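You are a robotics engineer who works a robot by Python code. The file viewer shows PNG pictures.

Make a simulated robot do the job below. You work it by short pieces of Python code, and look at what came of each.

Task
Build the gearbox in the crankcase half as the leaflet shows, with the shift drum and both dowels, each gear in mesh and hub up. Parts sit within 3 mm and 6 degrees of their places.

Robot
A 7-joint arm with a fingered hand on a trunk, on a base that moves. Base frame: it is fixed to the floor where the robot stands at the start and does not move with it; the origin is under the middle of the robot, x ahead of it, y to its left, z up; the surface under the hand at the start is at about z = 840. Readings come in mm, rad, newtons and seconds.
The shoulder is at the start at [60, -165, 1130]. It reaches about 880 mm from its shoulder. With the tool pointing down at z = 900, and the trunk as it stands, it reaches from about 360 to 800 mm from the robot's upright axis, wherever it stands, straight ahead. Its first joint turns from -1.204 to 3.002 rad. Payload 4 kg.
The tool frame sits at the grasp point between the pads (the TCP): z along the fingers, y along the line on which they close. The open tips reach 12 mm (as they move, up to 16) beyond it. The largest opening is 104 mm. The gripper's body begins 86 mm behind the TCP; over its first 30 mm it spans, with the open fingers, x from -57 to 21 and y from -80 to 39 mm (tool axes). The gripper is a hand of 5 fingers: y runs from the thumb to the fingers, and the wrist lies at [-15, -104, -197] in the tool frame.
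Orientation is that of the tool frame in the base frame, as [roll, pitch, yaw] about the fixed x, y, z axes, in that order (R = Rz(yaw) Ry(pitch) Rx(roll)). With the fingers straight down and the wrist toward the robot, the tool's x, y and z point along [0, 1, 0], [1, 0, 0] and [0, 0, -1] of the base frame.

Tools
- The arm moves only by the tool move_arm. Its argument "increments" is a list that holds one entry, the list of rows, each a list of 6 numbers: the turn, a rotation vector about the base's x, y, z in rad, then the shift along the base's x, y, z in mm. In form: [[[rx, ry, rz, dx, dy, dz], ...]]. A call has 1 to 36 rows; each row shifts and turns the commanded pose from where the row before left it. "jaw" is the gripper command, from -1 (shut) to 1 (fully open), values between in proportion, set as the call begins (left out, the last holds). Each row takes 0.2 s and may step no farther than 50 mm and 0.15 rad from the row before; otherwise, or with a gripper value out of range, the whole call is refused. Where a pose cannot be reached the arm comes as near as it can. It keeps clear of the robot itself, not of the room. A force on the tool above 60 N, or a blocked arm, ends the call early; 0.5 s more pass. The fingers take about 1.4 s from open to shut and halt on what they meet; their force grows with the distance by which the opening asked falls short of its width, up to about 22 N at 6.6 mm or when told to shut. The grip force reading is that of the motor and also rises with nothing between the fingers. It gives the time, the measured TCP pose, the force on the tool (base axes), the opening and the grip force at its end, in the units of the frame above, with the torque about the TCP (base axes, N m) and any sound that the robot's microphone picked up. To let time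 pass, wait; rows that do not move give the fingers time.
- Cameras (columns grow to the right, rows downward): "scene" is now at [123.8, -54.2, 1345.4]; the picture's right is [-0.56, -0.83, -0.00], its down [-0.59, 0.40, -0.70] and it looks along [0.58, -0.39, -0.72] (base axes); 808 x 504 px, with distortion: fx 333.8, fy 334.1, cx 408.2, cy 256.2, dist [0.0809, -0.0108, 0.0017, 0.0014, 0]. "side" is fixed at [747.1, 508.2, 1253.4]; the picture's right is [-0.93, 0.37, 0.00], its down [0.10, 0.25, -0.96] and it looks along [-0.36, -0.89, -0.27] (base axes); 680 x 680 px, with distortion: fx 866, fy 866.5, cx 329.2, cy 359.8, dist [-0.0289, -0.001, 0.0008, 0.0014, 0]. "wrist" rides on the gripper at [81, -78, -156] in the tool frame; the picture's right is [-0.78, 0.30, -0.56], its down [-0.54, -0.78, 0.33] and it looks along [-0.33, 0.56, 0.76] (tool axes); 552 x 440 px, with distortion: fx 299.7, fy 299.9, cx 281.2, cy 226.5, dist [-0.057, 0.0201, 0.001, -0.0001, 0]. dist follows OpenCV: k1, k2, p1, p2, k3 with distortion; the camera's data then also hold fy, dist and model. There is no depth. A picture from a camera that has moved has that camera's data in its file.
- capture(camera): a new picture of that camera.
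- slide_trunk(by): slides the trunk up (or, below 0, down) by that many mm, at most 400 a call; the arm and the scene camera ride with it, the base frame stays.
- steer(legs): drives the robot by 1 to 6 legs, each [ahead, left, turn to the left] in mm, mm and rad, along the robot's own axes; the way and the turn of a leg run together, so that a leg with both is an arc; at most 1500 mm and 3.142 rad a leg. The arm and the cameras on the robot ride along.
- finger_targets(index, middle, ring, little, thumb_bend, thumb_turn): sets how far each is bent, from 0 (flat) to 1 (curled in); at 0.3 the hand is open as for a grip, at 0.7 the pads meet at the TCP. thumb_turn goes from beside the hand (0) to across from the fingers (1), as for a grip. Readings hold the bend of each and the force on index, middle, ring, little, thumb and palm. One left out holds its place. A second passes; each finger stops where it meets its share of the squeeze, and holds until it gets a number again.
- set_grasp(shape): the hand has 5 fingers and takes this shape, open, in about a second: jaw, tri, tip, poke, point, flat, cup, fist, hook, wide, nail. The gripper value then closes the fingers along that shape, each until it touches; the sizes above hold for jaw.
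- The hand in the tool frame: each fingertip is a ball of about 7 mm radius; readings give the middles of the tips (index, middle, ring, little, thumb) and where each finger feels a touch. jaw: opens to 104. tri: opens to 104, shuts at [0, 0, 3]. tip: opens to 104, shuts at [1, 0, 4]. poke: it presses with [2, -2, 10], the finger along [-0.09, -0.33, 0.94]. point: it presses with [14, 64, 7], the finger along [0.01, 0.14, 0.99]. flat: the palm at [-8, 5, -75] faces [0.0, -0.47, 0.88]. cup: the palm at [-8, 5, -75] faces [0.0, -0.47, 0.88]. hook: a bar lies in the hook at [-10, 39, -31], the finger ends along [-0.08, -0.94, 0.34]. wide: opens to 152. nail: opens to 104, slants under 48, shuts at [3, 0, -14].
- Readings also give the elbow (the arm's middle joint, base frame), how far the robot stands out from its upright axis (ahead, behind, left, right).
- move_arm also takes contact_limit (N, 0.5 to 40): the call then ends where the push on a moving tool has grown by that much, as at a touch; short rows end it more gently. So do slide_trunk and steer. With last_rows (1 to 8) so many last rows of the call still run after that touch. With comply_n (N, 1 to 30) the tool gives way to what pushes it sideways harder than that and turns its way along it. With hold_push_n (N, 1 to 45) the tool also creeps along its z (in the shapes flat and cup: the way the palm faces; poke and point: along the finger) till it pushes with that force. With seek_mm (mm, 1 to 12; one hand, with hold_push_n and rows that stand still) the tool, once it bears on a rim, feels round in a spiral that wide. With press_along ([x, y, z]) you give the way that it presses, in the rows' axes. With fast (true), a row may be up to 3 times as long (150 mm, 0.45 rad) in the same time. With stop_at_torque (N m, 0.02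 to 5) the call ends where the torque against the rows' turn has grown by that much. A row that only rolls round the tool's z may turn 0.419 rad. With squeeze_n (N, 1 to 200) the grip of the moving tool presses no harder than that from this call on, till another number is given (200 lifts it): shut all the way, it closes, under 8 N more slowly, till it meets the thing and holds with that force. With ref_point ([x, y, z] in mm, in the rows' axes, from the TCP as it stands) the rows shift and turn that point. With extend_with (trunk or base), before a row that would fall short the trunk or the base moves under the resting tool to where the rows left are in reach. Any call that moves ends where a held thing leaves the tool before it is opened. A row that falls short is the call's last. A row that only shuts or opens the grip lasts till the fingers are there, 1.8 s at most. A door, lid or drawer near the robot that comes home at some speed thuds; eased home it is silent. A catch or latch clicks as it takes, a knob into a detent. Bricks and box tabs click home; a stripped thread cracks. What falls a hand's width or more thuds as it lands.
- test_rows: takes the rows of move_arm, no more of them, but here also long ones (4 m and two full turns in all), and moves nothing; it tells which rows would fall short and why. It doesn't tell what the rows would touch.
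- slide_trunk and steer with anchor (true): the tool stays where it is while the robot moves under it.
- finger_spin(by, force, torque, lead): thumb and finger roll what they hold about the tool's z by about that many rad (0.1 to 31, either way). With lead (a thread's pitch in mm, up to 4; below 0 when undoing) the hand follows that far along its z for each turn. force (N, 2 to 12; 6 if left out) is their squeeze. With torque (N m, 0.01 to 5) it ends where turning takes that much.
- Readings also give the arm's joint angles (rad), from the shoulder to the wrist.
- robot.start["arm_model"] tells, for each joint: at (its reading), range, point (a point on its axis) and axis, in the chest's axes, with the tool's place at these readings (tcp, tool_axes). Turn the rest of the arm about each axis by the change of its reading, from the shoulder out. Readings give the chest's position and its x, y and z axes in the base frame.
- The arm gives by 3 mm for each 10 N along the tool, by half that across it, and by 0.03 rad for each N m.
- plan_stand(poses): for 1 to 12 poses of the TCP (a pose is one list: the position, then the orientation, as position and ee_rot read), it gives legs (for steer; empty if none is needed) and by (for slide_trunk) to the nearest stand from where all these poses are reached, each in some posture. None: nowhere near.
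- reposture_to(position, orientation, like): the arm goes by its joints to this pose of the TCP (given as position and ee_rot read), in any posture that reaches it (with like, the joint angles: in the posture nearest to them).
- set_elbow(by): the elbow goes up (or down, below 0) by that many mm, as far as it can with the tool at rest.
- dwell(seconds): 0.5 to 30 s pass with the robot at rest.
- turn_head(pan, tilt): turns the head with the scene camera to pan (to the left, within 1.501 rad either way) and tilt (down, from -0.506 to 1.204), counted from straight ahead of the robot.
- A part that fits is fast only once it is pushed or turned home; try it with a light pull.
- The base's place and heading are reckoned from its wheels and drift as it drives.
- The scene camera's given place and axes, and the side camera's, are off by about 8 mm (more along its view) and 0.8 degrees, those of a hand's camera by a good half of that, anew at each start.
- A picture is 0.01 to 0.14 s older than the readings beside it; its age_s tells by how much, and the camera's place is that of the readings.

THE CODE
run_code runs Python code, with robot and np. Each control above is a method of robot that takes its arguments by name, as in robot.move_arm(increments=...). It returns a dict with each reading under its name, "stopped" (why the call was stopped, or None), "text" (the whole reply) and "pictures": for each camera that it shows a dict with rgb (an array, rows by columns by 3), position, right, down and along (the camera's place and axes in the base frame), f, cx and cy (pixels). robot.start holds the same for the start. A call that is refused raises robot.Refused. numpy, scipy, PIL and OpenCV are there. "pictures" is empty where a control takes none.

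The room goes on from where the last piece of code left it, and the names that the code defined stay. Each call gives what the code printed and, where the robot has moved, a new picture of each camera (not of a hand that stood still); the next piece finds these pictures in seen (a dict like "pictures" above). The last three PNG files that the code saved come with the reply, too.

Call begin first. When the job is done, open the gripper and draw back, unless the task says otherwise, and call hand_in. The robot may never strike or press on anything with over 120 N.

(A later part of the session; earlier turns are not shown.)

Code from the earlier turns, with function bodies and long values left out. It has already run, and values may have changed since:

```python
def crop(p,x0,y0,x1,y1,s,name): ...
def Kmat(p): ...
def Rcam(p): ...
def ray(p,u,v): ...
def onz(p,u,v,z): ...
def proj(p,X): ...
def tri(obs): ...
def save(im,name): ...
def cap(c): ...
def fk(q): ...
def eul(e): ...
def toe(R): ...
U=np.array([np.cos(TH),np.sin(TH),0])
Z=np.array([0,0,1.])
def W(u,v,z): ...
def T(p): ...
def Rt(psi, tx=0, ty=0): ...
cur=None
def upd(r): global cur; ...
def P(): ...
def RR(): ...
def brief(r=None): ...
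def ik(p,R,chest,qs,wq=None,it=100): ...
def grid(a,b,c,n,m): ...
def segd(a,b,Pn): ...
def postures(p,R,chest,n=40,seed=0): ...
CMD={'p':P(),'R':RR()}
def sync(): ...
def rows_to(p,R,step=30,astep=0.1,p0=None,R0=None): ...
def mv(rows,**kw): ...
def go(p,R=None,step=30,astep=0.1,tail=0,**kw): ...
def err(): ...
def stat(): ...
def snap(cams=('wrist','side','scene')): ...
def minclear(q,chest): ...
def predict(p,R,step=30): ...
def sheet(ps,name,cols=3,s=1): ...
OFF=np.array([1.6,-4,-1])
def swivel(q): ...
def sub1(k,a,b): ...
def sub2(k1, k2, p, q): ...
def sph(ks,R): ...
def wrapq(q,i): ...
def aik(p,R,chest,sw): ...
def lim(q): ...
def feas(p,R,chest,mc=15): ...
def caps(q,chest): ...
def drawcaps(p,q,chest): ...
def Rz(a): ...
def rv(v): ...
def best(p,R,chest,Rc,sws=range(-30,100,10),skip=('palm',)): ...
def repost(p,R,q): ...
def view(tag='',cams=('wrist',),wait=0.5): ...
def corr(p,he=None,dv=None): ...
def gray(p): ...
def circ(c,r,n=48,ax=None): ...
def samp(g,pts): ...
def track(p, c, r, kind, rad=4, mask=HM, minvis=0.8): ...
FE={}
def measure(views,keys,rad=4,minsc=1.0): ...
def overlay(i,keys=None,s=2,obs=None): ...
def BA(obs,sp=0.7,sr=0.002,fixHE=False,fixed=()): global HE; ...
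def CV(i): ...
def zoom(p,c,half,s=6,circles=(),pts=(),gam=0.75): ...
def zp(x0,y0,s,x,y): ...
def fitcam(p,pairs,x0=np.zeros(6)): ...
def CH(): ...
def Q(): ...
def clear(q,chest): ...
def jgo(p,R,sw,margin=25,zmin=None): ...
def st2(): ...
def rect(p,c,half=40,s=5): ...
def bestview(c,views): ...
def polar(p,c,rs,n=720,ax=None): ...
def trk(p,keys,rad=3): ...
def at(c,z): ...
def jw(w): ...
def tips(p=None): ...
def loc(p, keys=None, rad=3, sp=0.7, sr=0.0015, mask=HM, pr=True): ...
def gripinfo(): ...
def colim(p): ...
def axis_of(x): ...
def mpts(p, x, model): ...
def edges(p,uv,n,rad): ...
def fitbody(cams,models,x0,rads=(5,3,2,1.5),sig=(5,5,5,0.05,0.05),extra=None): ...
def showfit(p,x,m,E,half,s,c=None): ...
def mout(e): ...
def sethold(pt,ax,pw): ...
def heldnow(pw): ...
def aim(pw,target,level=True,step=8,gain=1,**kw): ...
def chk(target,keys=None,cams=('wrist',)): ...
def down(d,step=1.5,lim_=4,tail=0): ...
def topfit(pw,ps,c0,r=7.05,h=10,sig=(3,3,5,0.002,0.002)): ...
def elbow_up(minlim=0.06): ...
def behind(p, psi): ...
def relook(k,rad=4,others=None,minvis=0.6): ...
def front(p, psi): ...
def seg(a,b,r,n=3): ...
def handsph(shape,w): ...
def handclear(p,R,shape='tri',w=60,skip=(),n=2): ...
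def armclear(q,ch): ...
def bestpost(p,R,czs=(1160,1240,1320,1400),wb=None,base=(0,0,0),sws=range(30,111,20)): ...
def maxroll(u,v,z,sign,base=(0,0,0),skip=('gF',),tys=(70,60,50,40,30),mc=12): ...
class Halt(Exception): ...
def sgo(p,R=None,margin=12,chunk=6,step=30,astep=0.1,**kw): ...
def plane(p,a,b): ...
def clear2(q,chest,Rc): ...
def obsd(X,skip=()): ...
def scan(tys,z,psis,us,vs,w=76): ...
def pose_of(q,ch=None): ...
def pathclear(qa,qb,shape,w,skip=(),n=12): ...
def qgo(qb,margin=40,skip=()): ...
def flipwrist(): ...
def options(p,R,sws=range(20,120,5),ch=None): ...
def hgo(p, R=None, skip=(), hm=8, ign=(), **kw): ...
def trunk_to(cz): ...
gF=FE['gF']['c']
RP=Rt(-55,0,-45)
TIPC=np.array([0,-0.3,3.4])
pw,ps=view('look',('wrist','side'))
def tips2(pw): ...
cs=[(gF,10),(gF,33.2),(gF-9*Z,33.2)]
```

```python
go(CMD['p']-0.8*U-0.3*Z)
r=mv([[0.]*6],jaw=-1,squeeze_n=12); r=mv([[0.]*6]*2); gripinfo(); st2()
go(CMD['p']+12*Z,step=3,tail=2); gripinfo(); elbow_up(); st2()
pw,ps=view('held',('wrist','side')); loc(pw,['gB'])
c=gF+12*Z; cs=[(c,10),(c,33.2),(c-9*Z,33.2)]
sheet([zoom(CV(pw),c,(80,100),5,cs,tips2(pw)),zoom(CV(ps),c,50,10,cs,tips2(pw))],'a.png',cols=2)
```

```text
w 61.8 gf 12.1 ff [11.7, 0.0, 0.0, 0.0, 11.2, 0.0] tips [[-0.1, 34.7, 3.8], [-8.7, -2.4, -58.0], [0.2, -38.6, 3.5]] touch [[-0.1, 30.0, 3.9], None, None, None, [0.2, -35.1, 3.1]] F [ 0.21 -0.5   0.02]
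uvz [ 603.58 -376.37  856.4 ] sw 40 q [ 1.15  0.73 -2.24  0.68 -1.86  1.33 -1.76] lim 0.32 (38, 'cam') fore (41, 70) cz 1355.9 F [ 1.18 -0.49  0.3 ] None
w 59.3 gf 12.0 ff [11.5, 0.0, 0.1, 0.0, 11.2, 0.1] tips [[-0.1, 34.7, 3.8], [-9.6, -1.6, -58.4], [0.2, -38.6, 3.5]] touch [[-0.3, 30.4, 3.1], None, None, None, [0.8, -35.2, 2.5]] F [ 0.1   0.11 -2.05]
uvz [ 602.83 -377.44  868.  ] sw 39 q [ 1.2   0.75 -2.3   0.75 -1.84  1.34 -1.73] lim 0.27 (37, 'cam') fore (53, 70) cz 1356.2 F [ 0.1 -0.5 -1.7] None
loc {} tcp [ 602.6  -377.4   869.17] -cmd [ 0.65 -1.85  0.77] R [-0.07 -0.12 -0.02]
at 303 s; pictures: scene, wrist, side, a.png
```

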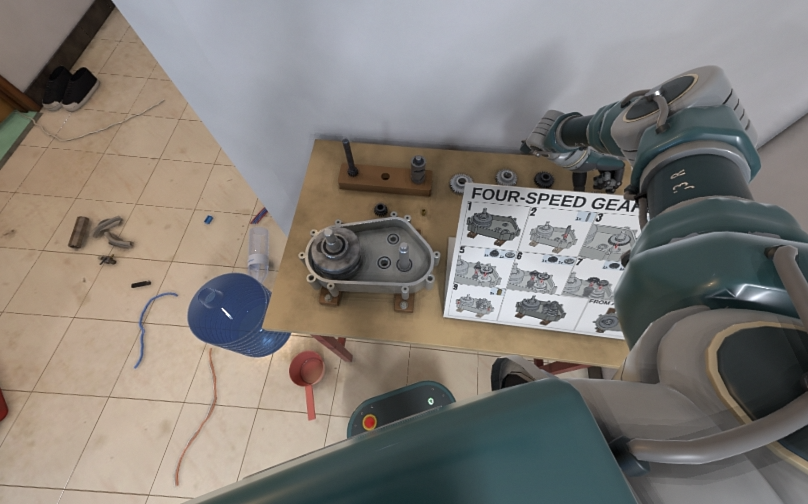

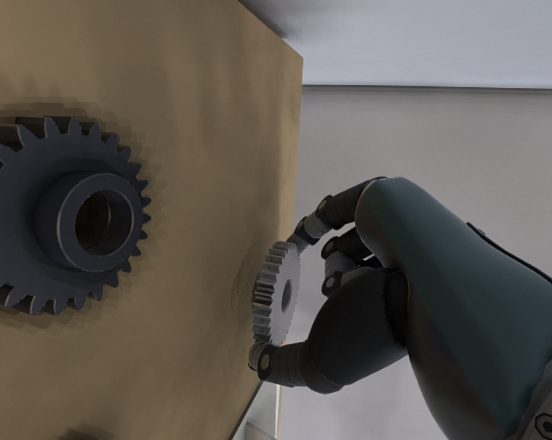

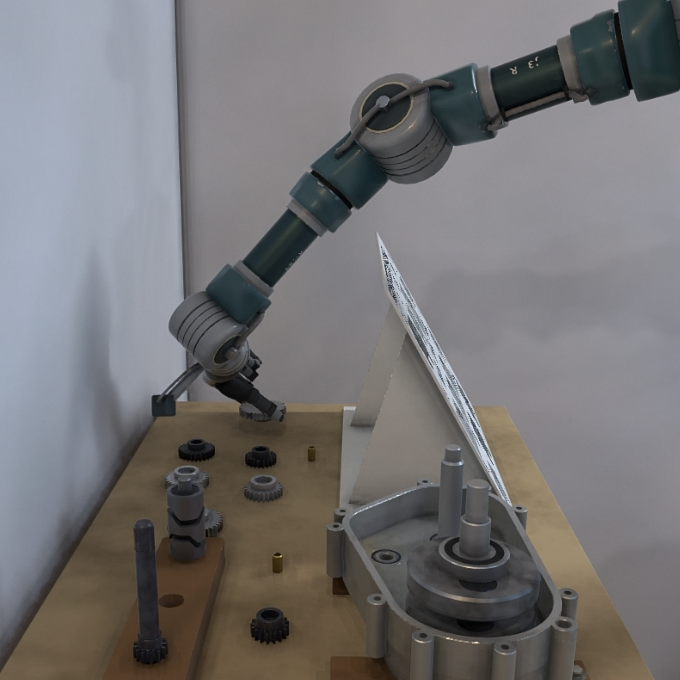

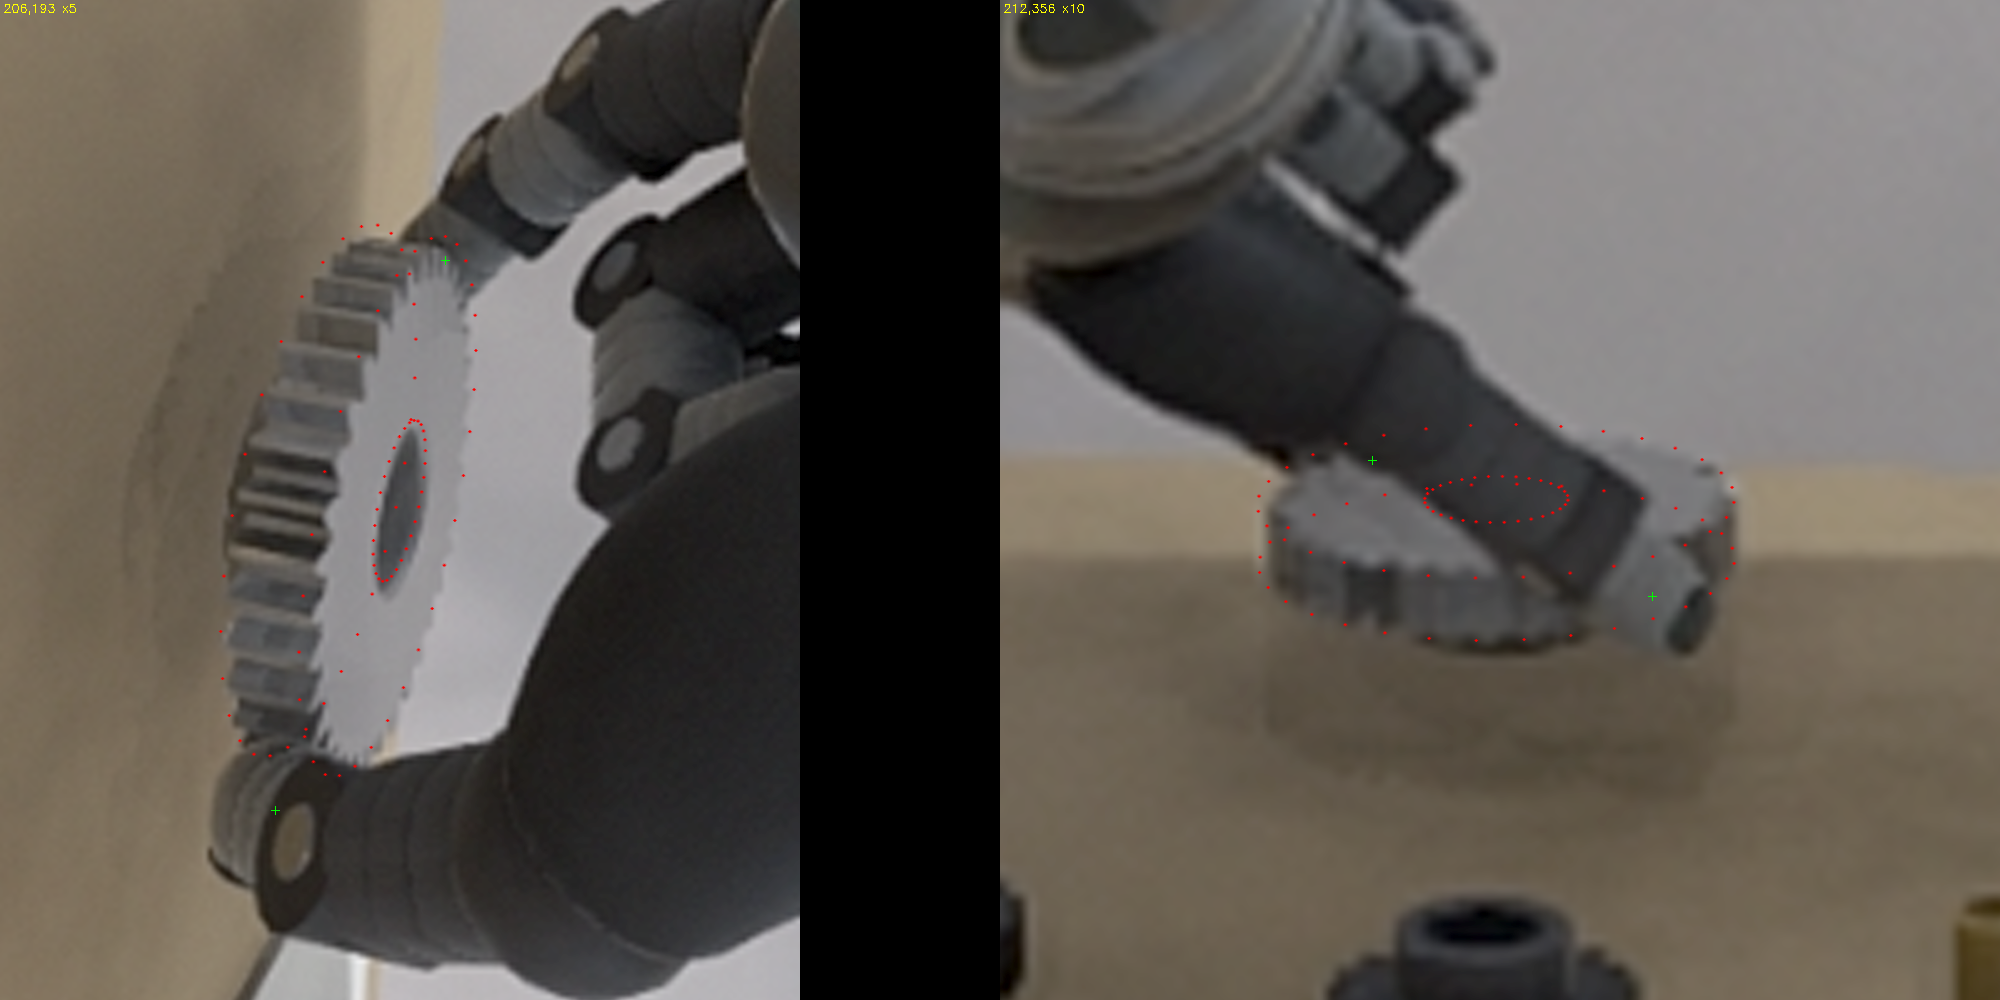

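```python
def pinchgo(c,psi,roll,**kw):
    R=Rt(psi,0,-roll); return hgo(c-R@TIPC,R,**kw)
cc=W(600,-380,900)
pinchgo(cc,-55,45,step=8,ign=('table',)); elbow_up()
for psi,roll in [(-75,25),(-100,3),(-130,-22),(-155,-45)]:
    pinchgo(cc,psi,roll,astep=0.08); elbow_up(); st2(); gripinfo()
pw,ps=view('held',('wrist','side')); loc(pw,['gB','d2'])
NG=RP.T@(-Z)  # hub direction in tool
n=pw['Rtool']@NG; c=tips2(pw).mean(0); print('hub dir',T(n),T(c))
cs=[(c-4.5*n,10,n),(c-4.5*n,33,n),(c+4.5*n,33,n)]
sheet([zoom(CV(pw),c,(80,100),5,cs,tips2(pw)),zoom(CV(ps),c,50,10,cs,tips2(pw))],'a.png',cols=2)
```

```text
uvz [ 601.84 -380.55  902.2 ] sw 42 q [ 1.42  0.95 -2.37  1.   -1.72  1.28 -1.35] lim 0.2 (16, 'cam') fore (92, 76) cz 1357.9 F [ 0.41  0.06 -2.8 ] None
w 59.8 gf 11.7 ff [11.3, 0.1, 0.1, 0.0, 10.8, 0.0] tips [[1.1, 34.4, 3.4], [-9.6, -1.6, -58.4], [0.6, -39.8, 2.2]] touch [[2.4, 30.5, 4.3], None, None, None, [1.0, -35.4, 2.8]] F [ 0.41  0.06 -2.8 ]
uvz [ 600.38 -380.94  902.5 ] sw 46 q [ 1.48  1.07 -2.36  1.17 -1.76  1.22 -0.74] lim 0.21 (32, 'cam') fore (85, 106) cz 1359.6 F [-0.11 -0.26 -2.3 ] None
w 59.3 gf 12.1 ff [12.1, 0.0, 0.0, 0.0, 11.7, 0.0] tips [[0.1, 35.1, 4.1], [-9.6, -1.6, -58.4], [0.5, -39.9, 2.7]] touch [[0.1, 31.6, 3.5], None, None, None, [1.2, -34.4, 3.4]] F [-0.11 -0.26 -2.3 ]
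uvz [ 598.84 -380.61  901.6 ] sw 44 q [ 1.46  1.02 -2.4   1.23 -1.8   1.28  0.07] lim 0.17 (69, 'fore') fore (69, 121) cz 1359.3 F [ 0.09  0.04 -1.5 ] None
w 59.5 gf 12.3 ff [12.2, 0.0, 0.0, 0.1, 11.8, 0.0] tips [[0.1, 35.1, 4.1], [-9.6, -1.6, -58.4], [-2.0, -40.0, 4.4]] touch [[-0.3, 30.7, 4.4], None, None, None, [-0.7, -34.5, 3.0]] F [ 0.09  0.04 -1.5 ]
uvz [ 599.2  -379.92  900.3 ] sw 36 q [ 1.32  0.78 -2.43  0.95 -1.64  1.46  0.55] lim 0.14 (63, 'fore') fore (63, 88) cz 1355.0 F [-0.51  0.98 -1.8 ] None
w 59.5 gf 11.8 ff [12.3, 0.0, 0.0, 0.0, 11.7, 0.0] tips [[0.1, 35.1, 4.1], [-9.6, -1.6, -58.4], [0.0, -40.0, 2.9]] touch [[0.1, 30.9, 4.2], None, None, None, [0.9, -35.1, 2.7]] F [-0.51  0.98 -1.8 ]
loc {} tcp [ 597.89 -380.18  902.31] -cmd [-0.82 -2.23 -0.09] R [ 0.09  0.02 -0.07]
hub dir [ 0.42 -0.91 -0.  ] [ 601.17 -381.42  899.87]
at 319 s; pictures: scene, wrist, side, a.png
```

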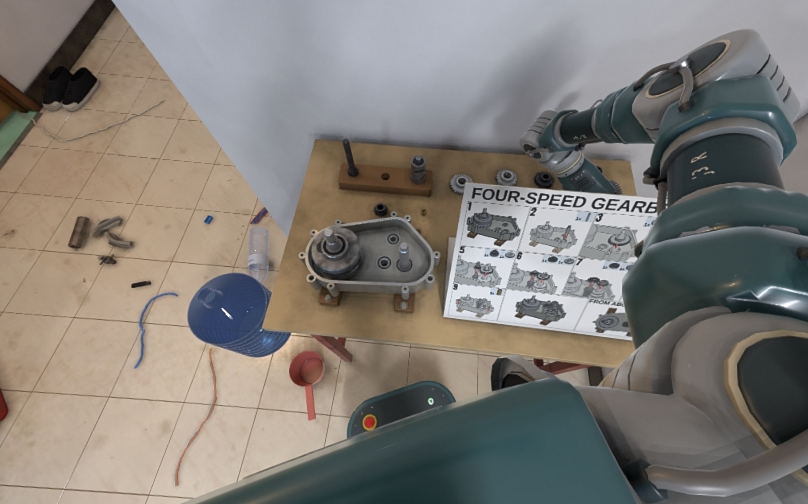

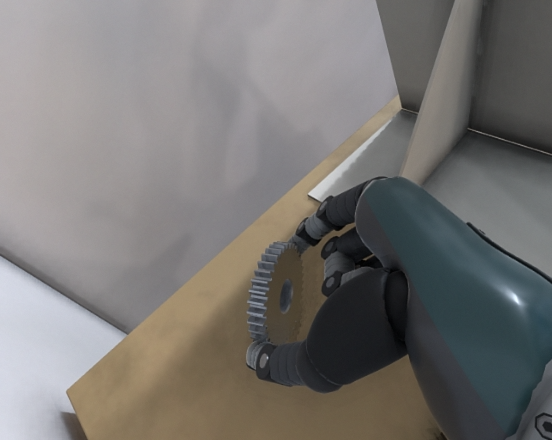

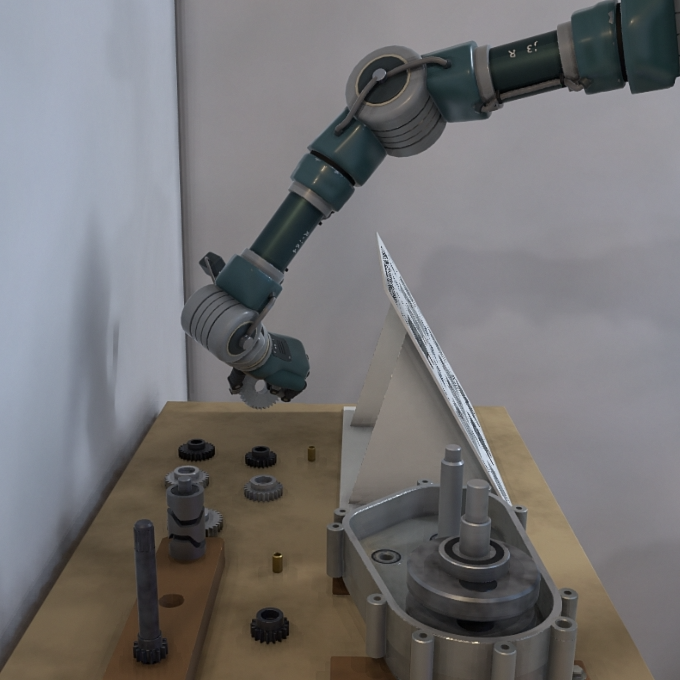

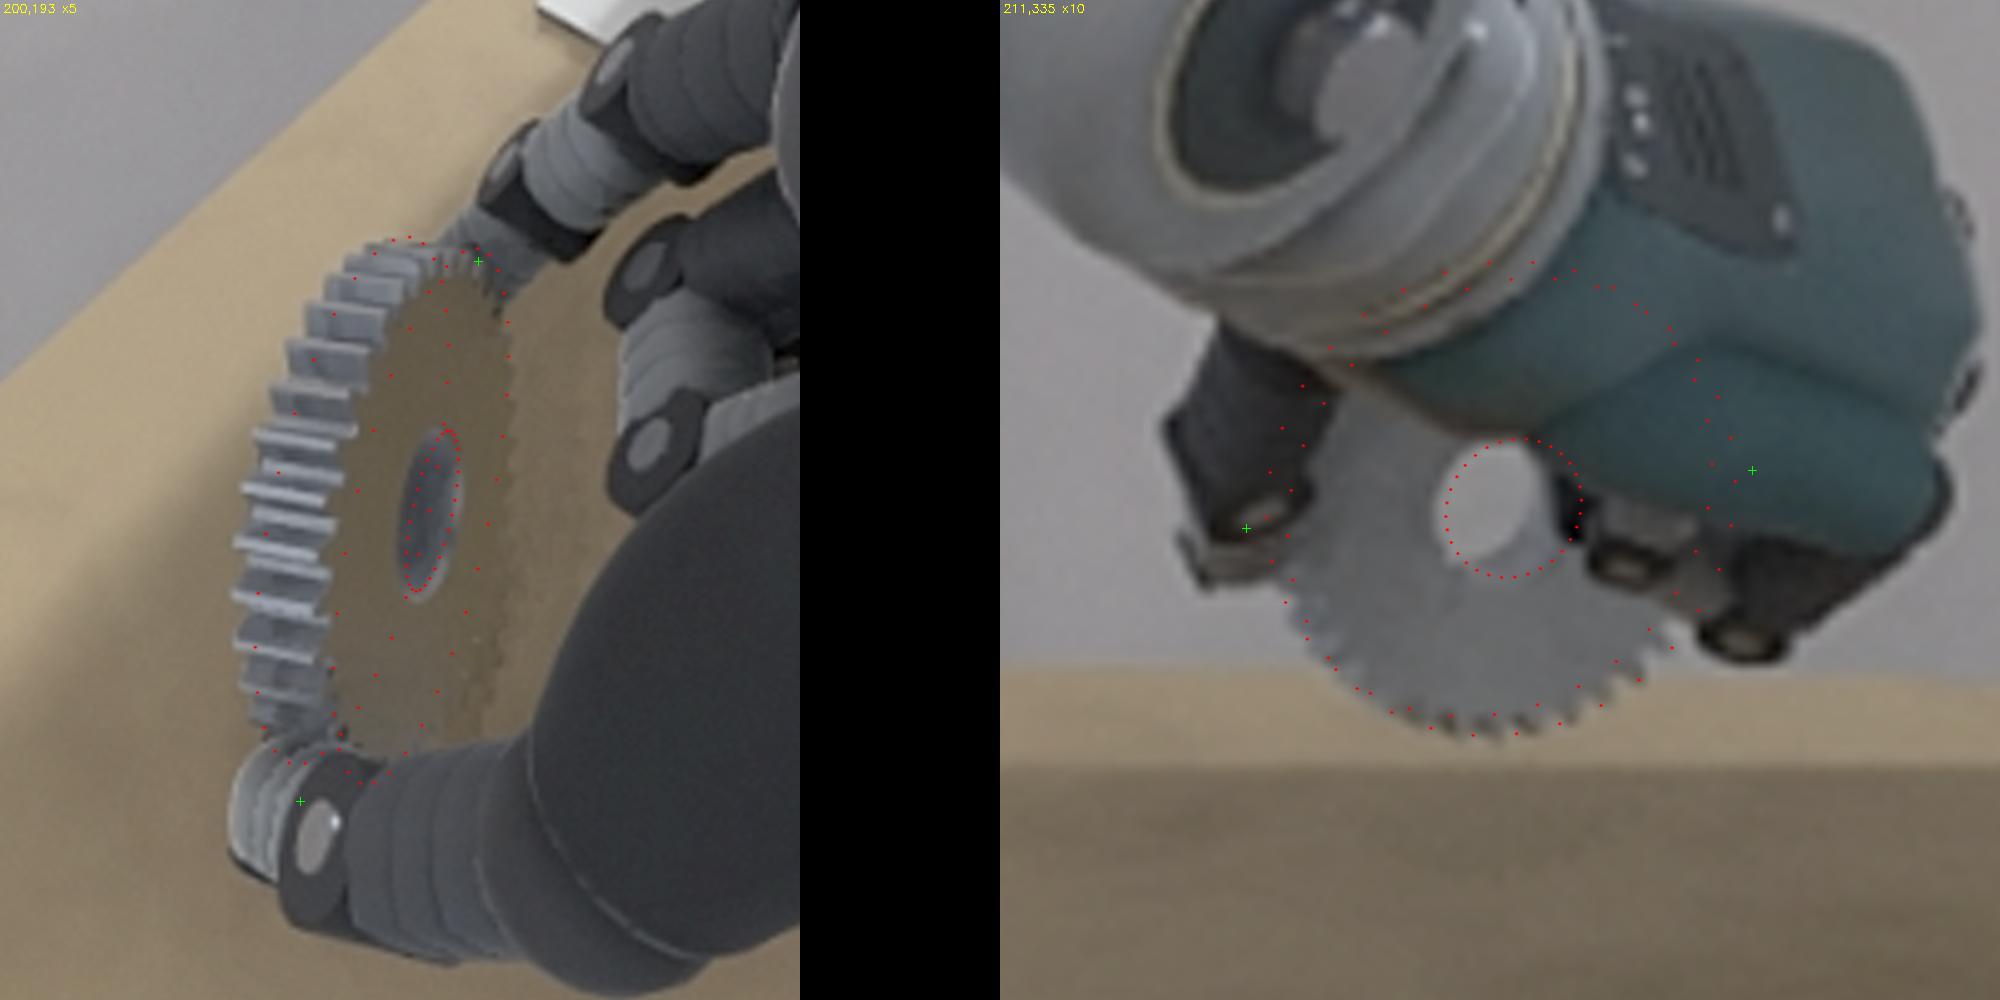

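```python
pinchgo(W(600,-385,880),-155,-45,step=7); elbow_up()
r=down(10,step=1,lim_=2.5); st2(); gripinfo()
dF=-Rt(-155)[:,0]   # toward the flat face
c0=CMD['p']+CMD['R']@TIPC; print(T(c0),T(dF))
def arc(th):
    t=np.radians(th); return c0+4.5*dF-32.7*Z+32.7*(np.sin(t)*dF+np.cos(t)*Z)+4.5*(-np.cos(t)*dF+np.sin(t)*Z)
dz=-0.3
def arcstep(th,roll):
    global dz
    R=Rt(-155,0,-roll); go(arc(th)+dz*Z-R@TIPC,R,step=2.5,astep=0.05,tail=3)
    F=T(cur['mean force']); print(th,roll,'F',F,'dz',round(dz,2),'ff',cur['finger forces'][0],cur['finger forces'][4],'w',cur['grip_width'],'fore',clear(Q(),CH())['fore'][0],cur['stopped'])
    if cur['stopped']: raise Halt('stop')
    dz+=float(np.clip((F[2]-0.8)*0.3,-0.8,1.5))
for th in (0,8,16,24,32): arcstep(th,-45)
pw,ps=view('held',('wrist','side')); loc(pw,['gB','d2'])
def showlean(th):
    t=np.radians(th); n=-np.cos(t)*dF+np.sin(t)*Z; c=tips2(pw).mean(0); cs=[(c-4.5*n,10,n),(c-4.5*n,33,n),(c+4.5*n,33,n)]
    sheet([zoom(CV(pw),c,(80,100),5,cs,tips2(pw)),zoom(CV(ps),c,50,10,cs,tips2(pw))],'a.png',cols=2)
showlean(28)
```

```text
STOPPED: stopped in row 9: the force on the tool changed by as much as was asked; the commanded pose now lies on the row's line, as far along as the tool got
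down: z 875.9 moved 6.5 F [ 0.07 -0.17 -1.43] Tq [0.01 0.01 0.  ] 
uvz [ 599.58 -383.44  875.9 ] sw 45 q [ 1.15  0.78 -2.18  0.82 -1.78  1.5   0.5 ] lim 0.39 (38, 'fore') fore (38, 87) cz 1357.2 F [ 0.32  0.02 -1.8 ] None
w 59.6 gf 12.0 ff [12.9, 0.0, 0.1, 0.1, 12.0, 0.1] tips [[0.1, 35.1, 4.1], [-9.6, -1.6, -58.4], [0.0, -40.0, 2.9]] touch [[-0.2, 30.8, 3.4], None, None, None, [-0.1, -34.8, 3.0]] F [ 0.07 -0.17 -1.43]
[ 600.   -385.    873.39] [-0.42  0.91  0.  ]
0 -45 F [ 0.17  0.02 -0.15] dz -0.3 ff 12.3 12.4 w 59.6 fore 38 None
8 -45 F [ 0.17 -0.23 -0.9 ] dz -0.58 ff 12.3 12.2 w 59.6 fore 38 None
16 -45 F [ 0.39 -0.53  0.88] dz -1.09 ff 11.9 12.3 w 59.4 fore 37 None
24 -45 F [-0.13 -0.26  2.71] dz -1.07 ff 12.5 12.0 w 58.0 fore 36 None
32 -45 F [-0.52  0.14  1.74] dz -0.5 ff 12.4 11.8 w 58.0 fore 35 None
loc {} tcp [ 589.86 -366.66  874.95] -cmd [-1.23 -0.03  2.23] R [-0.04  0.08 -0.09]
at 329 s; pictures: scene, wrist, side, a.png
```

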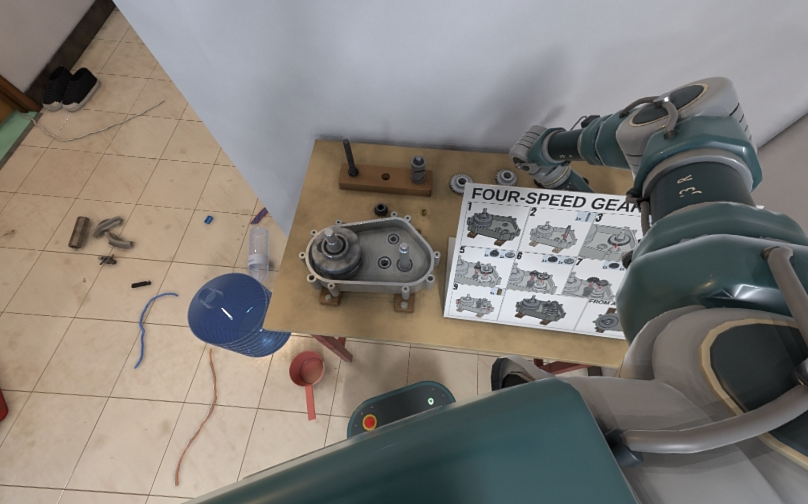

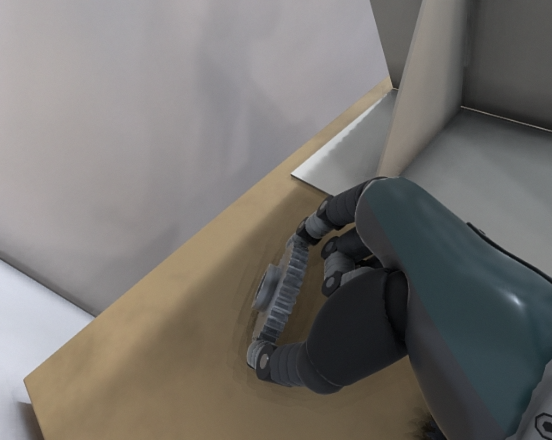

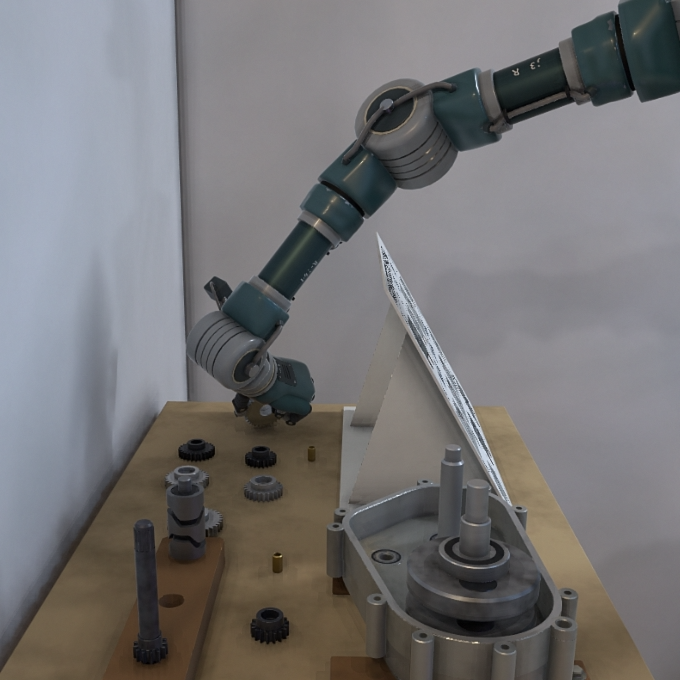

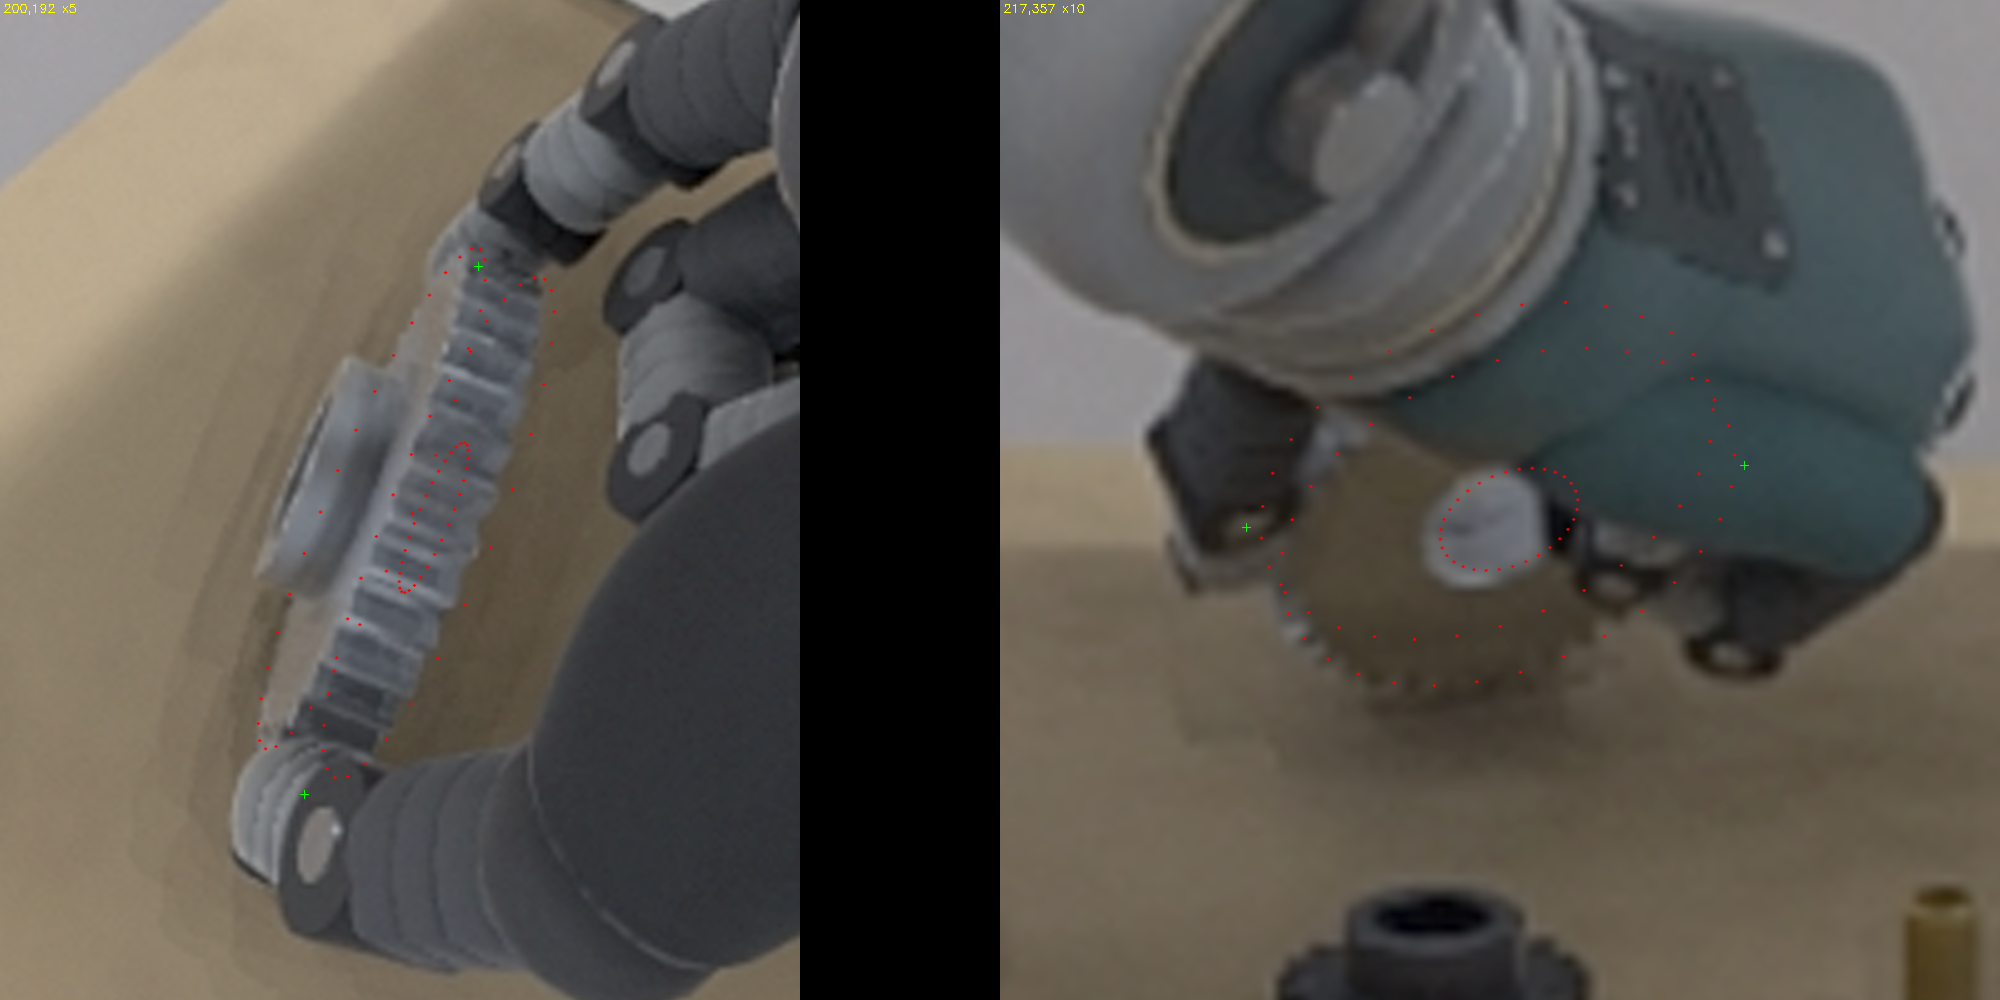

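```python
for th,roll in [(45,-40),(60,-35),(75,-30),(88,-28),(88,-15)]:
    R=Rt(-155,0,-roll); p=arc(th)-R@TIPC
    print(th,roll,T(p),handclear(p,R,'tip',60,n=3),[(o[0],o[1],o[2],round(o[3][3],2)) for o in options(p,R,[35,45])])
elbow_up(); st2()
for th,roll in [(40,-42),(48,-39),(56,-36),(64,-33)]: arcstep(th,roll)
pw,ps=view('held',('wrist','side')); loc(pw,['gB','d2']); showlean(60)
```

```text
45 -40 [ 588.47 -361.    869.6 ] [(24, 'table', 0), (40, 'leaf', 36), (41, 'd2', 26)] [(35, 0.15, (44, 'palm'), np.float64(0.9)), (45, 0.36, (39, 'fore'), np.float64(0.9))]
60 -35 [ 585.98 -355.65  863.73] [(18, 'table', 0), (39, 'd2', 26), (40, 'leaf', 36)] [(35, 0.15, (42, 'palm'), np.float64(0.9)), (45, 0.36, (42, 'fore'), np.float64(0.9))]
75 -30 [ 584.25 -351.94  856.45] [(11, 'table', 0), (37, 'd2', 26), (40, 'gE', 25)] [(35, 0.15, (42, 'palm'), np.float64(0.88)), (45, 0.37, (42, 'palm'), np.float64(0.88))]
88 -28 [ 583.41 -350.13  849.34] [(4, 'table', 0), (34, 'd2', 26), (37, 'gE', 25)] [(35, 0.17, (40, 'palm'), np.float64(0.85)), (45, 0.38, (40, 'palm'), np.float64(0.85))]
88 -15 [ 583.71 -350.77  849.62] [(5, 'table', 0), (47, 'gD', 14), (48, 'gE', 25)] [(35, 0.19, (49, 'palm'), np.float64(0.77)), (45, 0.41, (49, 'palm'), np.float64(0.77))]
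uvz [ 591.15 -365.71  873.8 ] sw 34 q [ 1.24  0.72 -2.42  0.87 -1.6   1.43  0.56] lim 0.15 (44, 'fore') fore (44, 96) cz 1357.7 F [0.16 0.93 2.1 ] None
40 -42 F [-0.99  1.52  1.8 ] dz -0.22 ff 12.3 12.0 w 58.0 fore 46 None
48 -39 F [-0.52  0.25 -1.1 ] dz 0.08 ff 12.0 11.3 w 58.0 fore 46 None
56 -36 F [ 0.15  0.38 -1.23] dz -0.49 ff 11.7 11.6 w 58.0 fore 46 None
64 -33 F [ 0.61  0.28 -1.4 ] dz -1.1 ff 11.6 11.4 w 58.0 fore 47 None
loc {} tcp [ 584.25 -355.79  861.84] -cmd [-1.2  -1.27  1.01] R [-0.06  0.15  0.01]
at 335 s; pictures: scene, wrist, side, a.png
```

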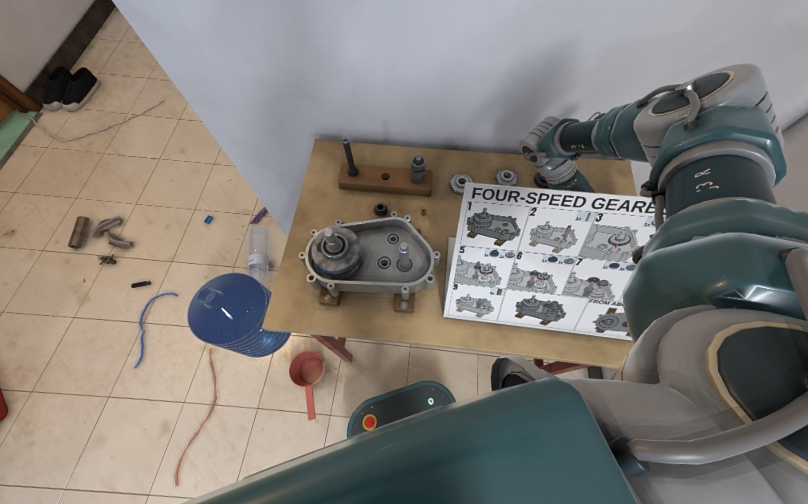

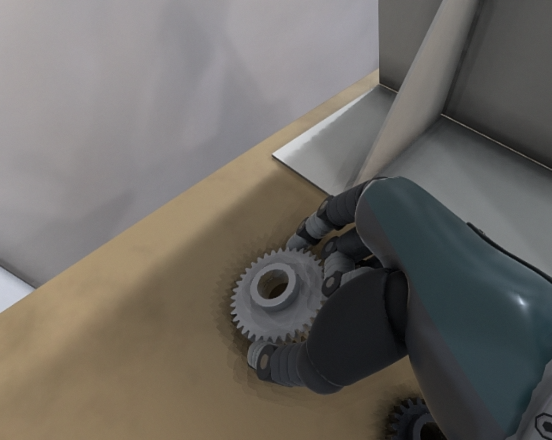

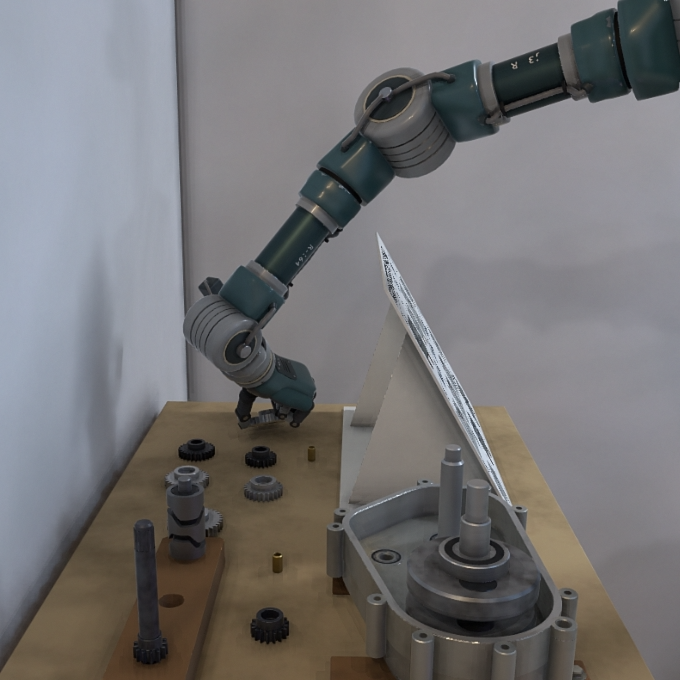

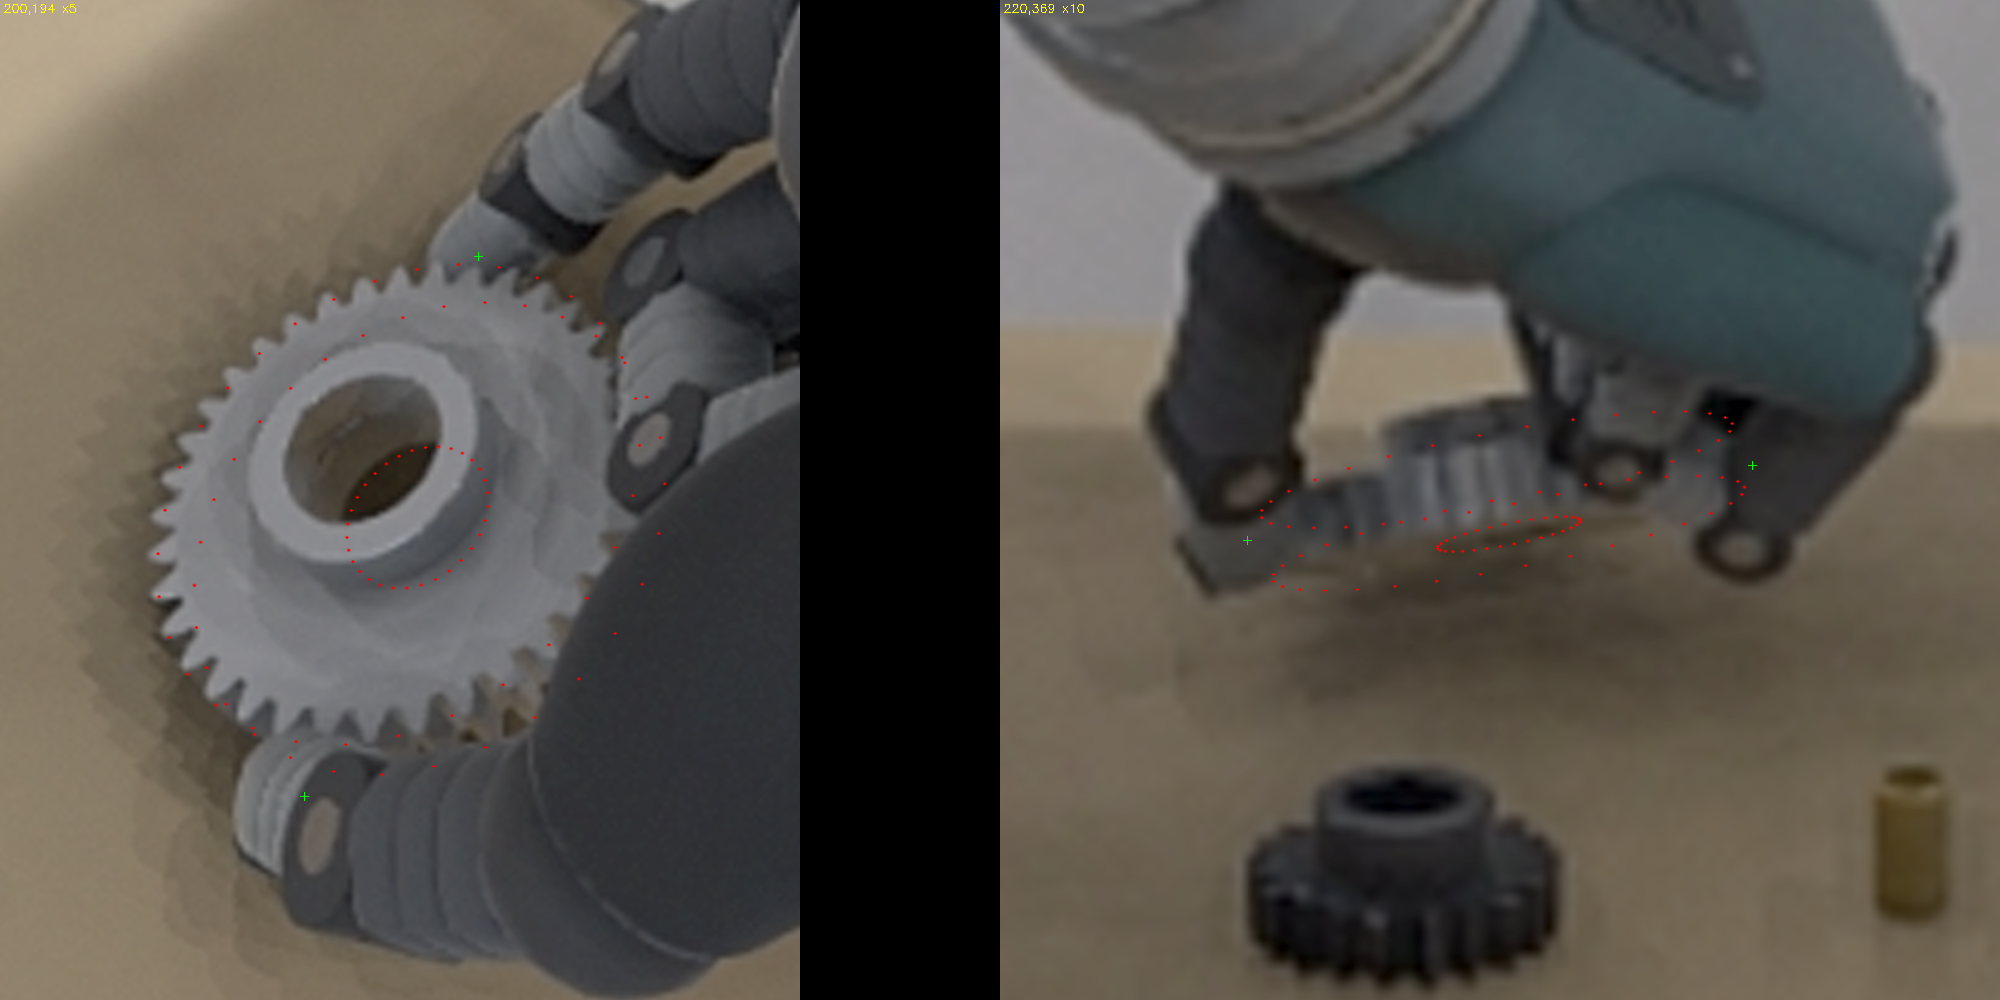

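```python
dz=0
R=Rt(-155,0,20); go(arc(76)-R@TIPC,R,step=2.5,astep=0.05); elbow_up(); st2()
r=down(10,step=1,lim_=4); gripinfo()
mv([[0.]*6],jaw=jw(84)); gripinfo()
go(CMD['p']+40*Z,step=8); elbow_up()
FE['gF']['c']=at(arc(90),858.7)
pinchgo(at(FE['gF']['c'],915),-130,-5,skip=('gF',)); pinchgo(at(FE['gF']['c'],915),-105,0); st2()
upd(robot.set_grasp(shape='tri')); mv([[0.]*6],jaw=jw(80))
pw,c,t=relook('gF',9,['gB','d2']); FE['gF']['c']=c
save(zoom(CV(pw),c,80,5,[(c,10),(c-9*Z,33.2)]),'a.png')
```

```text
uvz [ 584.25 -352.45  856.4 ] sw 37 q [ 1.27  0.81 -2.36  0.83 -1.34  1.35  0.12] lim 0.21 (53, 'palm') fore (64, 74) cz 1356.2 F [-0.04  0.63 -1.1 ] None
STOPPED: stopped in row 7: the force on the tool changed by as much as was asked; the commanded pose now lies on the row's line, as far along as the tool got
down: z 852.6 moved 3.6 F [ 0.33  0.47 -1.46] Tq [ 0.01 -0.05  0.02] 
w 58.3 gf 12.2 ff [12.0, 0.0, 0.1, 0.1, 11.9, 0.0] tips [[0.1, 35.1, 4.1], [-9.6, -1.6, -58.4], [-0.2, -39.3, 3.3]] touch [[-0.5, 31.0, 3.7], None, None, None, [0.1, -35.4, 2.5]] F [ 0.33  0.47 -1.46]
w 85.1 gf 0.0 ff [0.0, 0.0, 0.0, 0.0, 0.1, 0.1] tips [[0.5, 48.9, 3.8], [-9.0, -3.6, -48.1], [-0.4, -50.2, 3.3]] touch None F [-0.42 -0.23 -0.1 ]
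uvz [ 586.29 -352.14  918.2 ] sw 57 q [ 1.42  1.15 -2.15  1.32 -1.89  1.38 -0.57] lim 0.41 (49, 'cam') fore (79, 122) cz 1358.0 F [-0.62 -0.58  0.  ] None
loc {} tcp [ 583.8  -352.28  917.75] -cmd [-0.4  -0.7  -0.65] R [-0.04  0.13  0.16]
gF seen at [ 585.61 -351.82  858.7 ] shift [ 1.34 -0.53  0.  ] scale 1.03 score 6.5
at 350 s; pictures: scene, wrist, side, a.png
```

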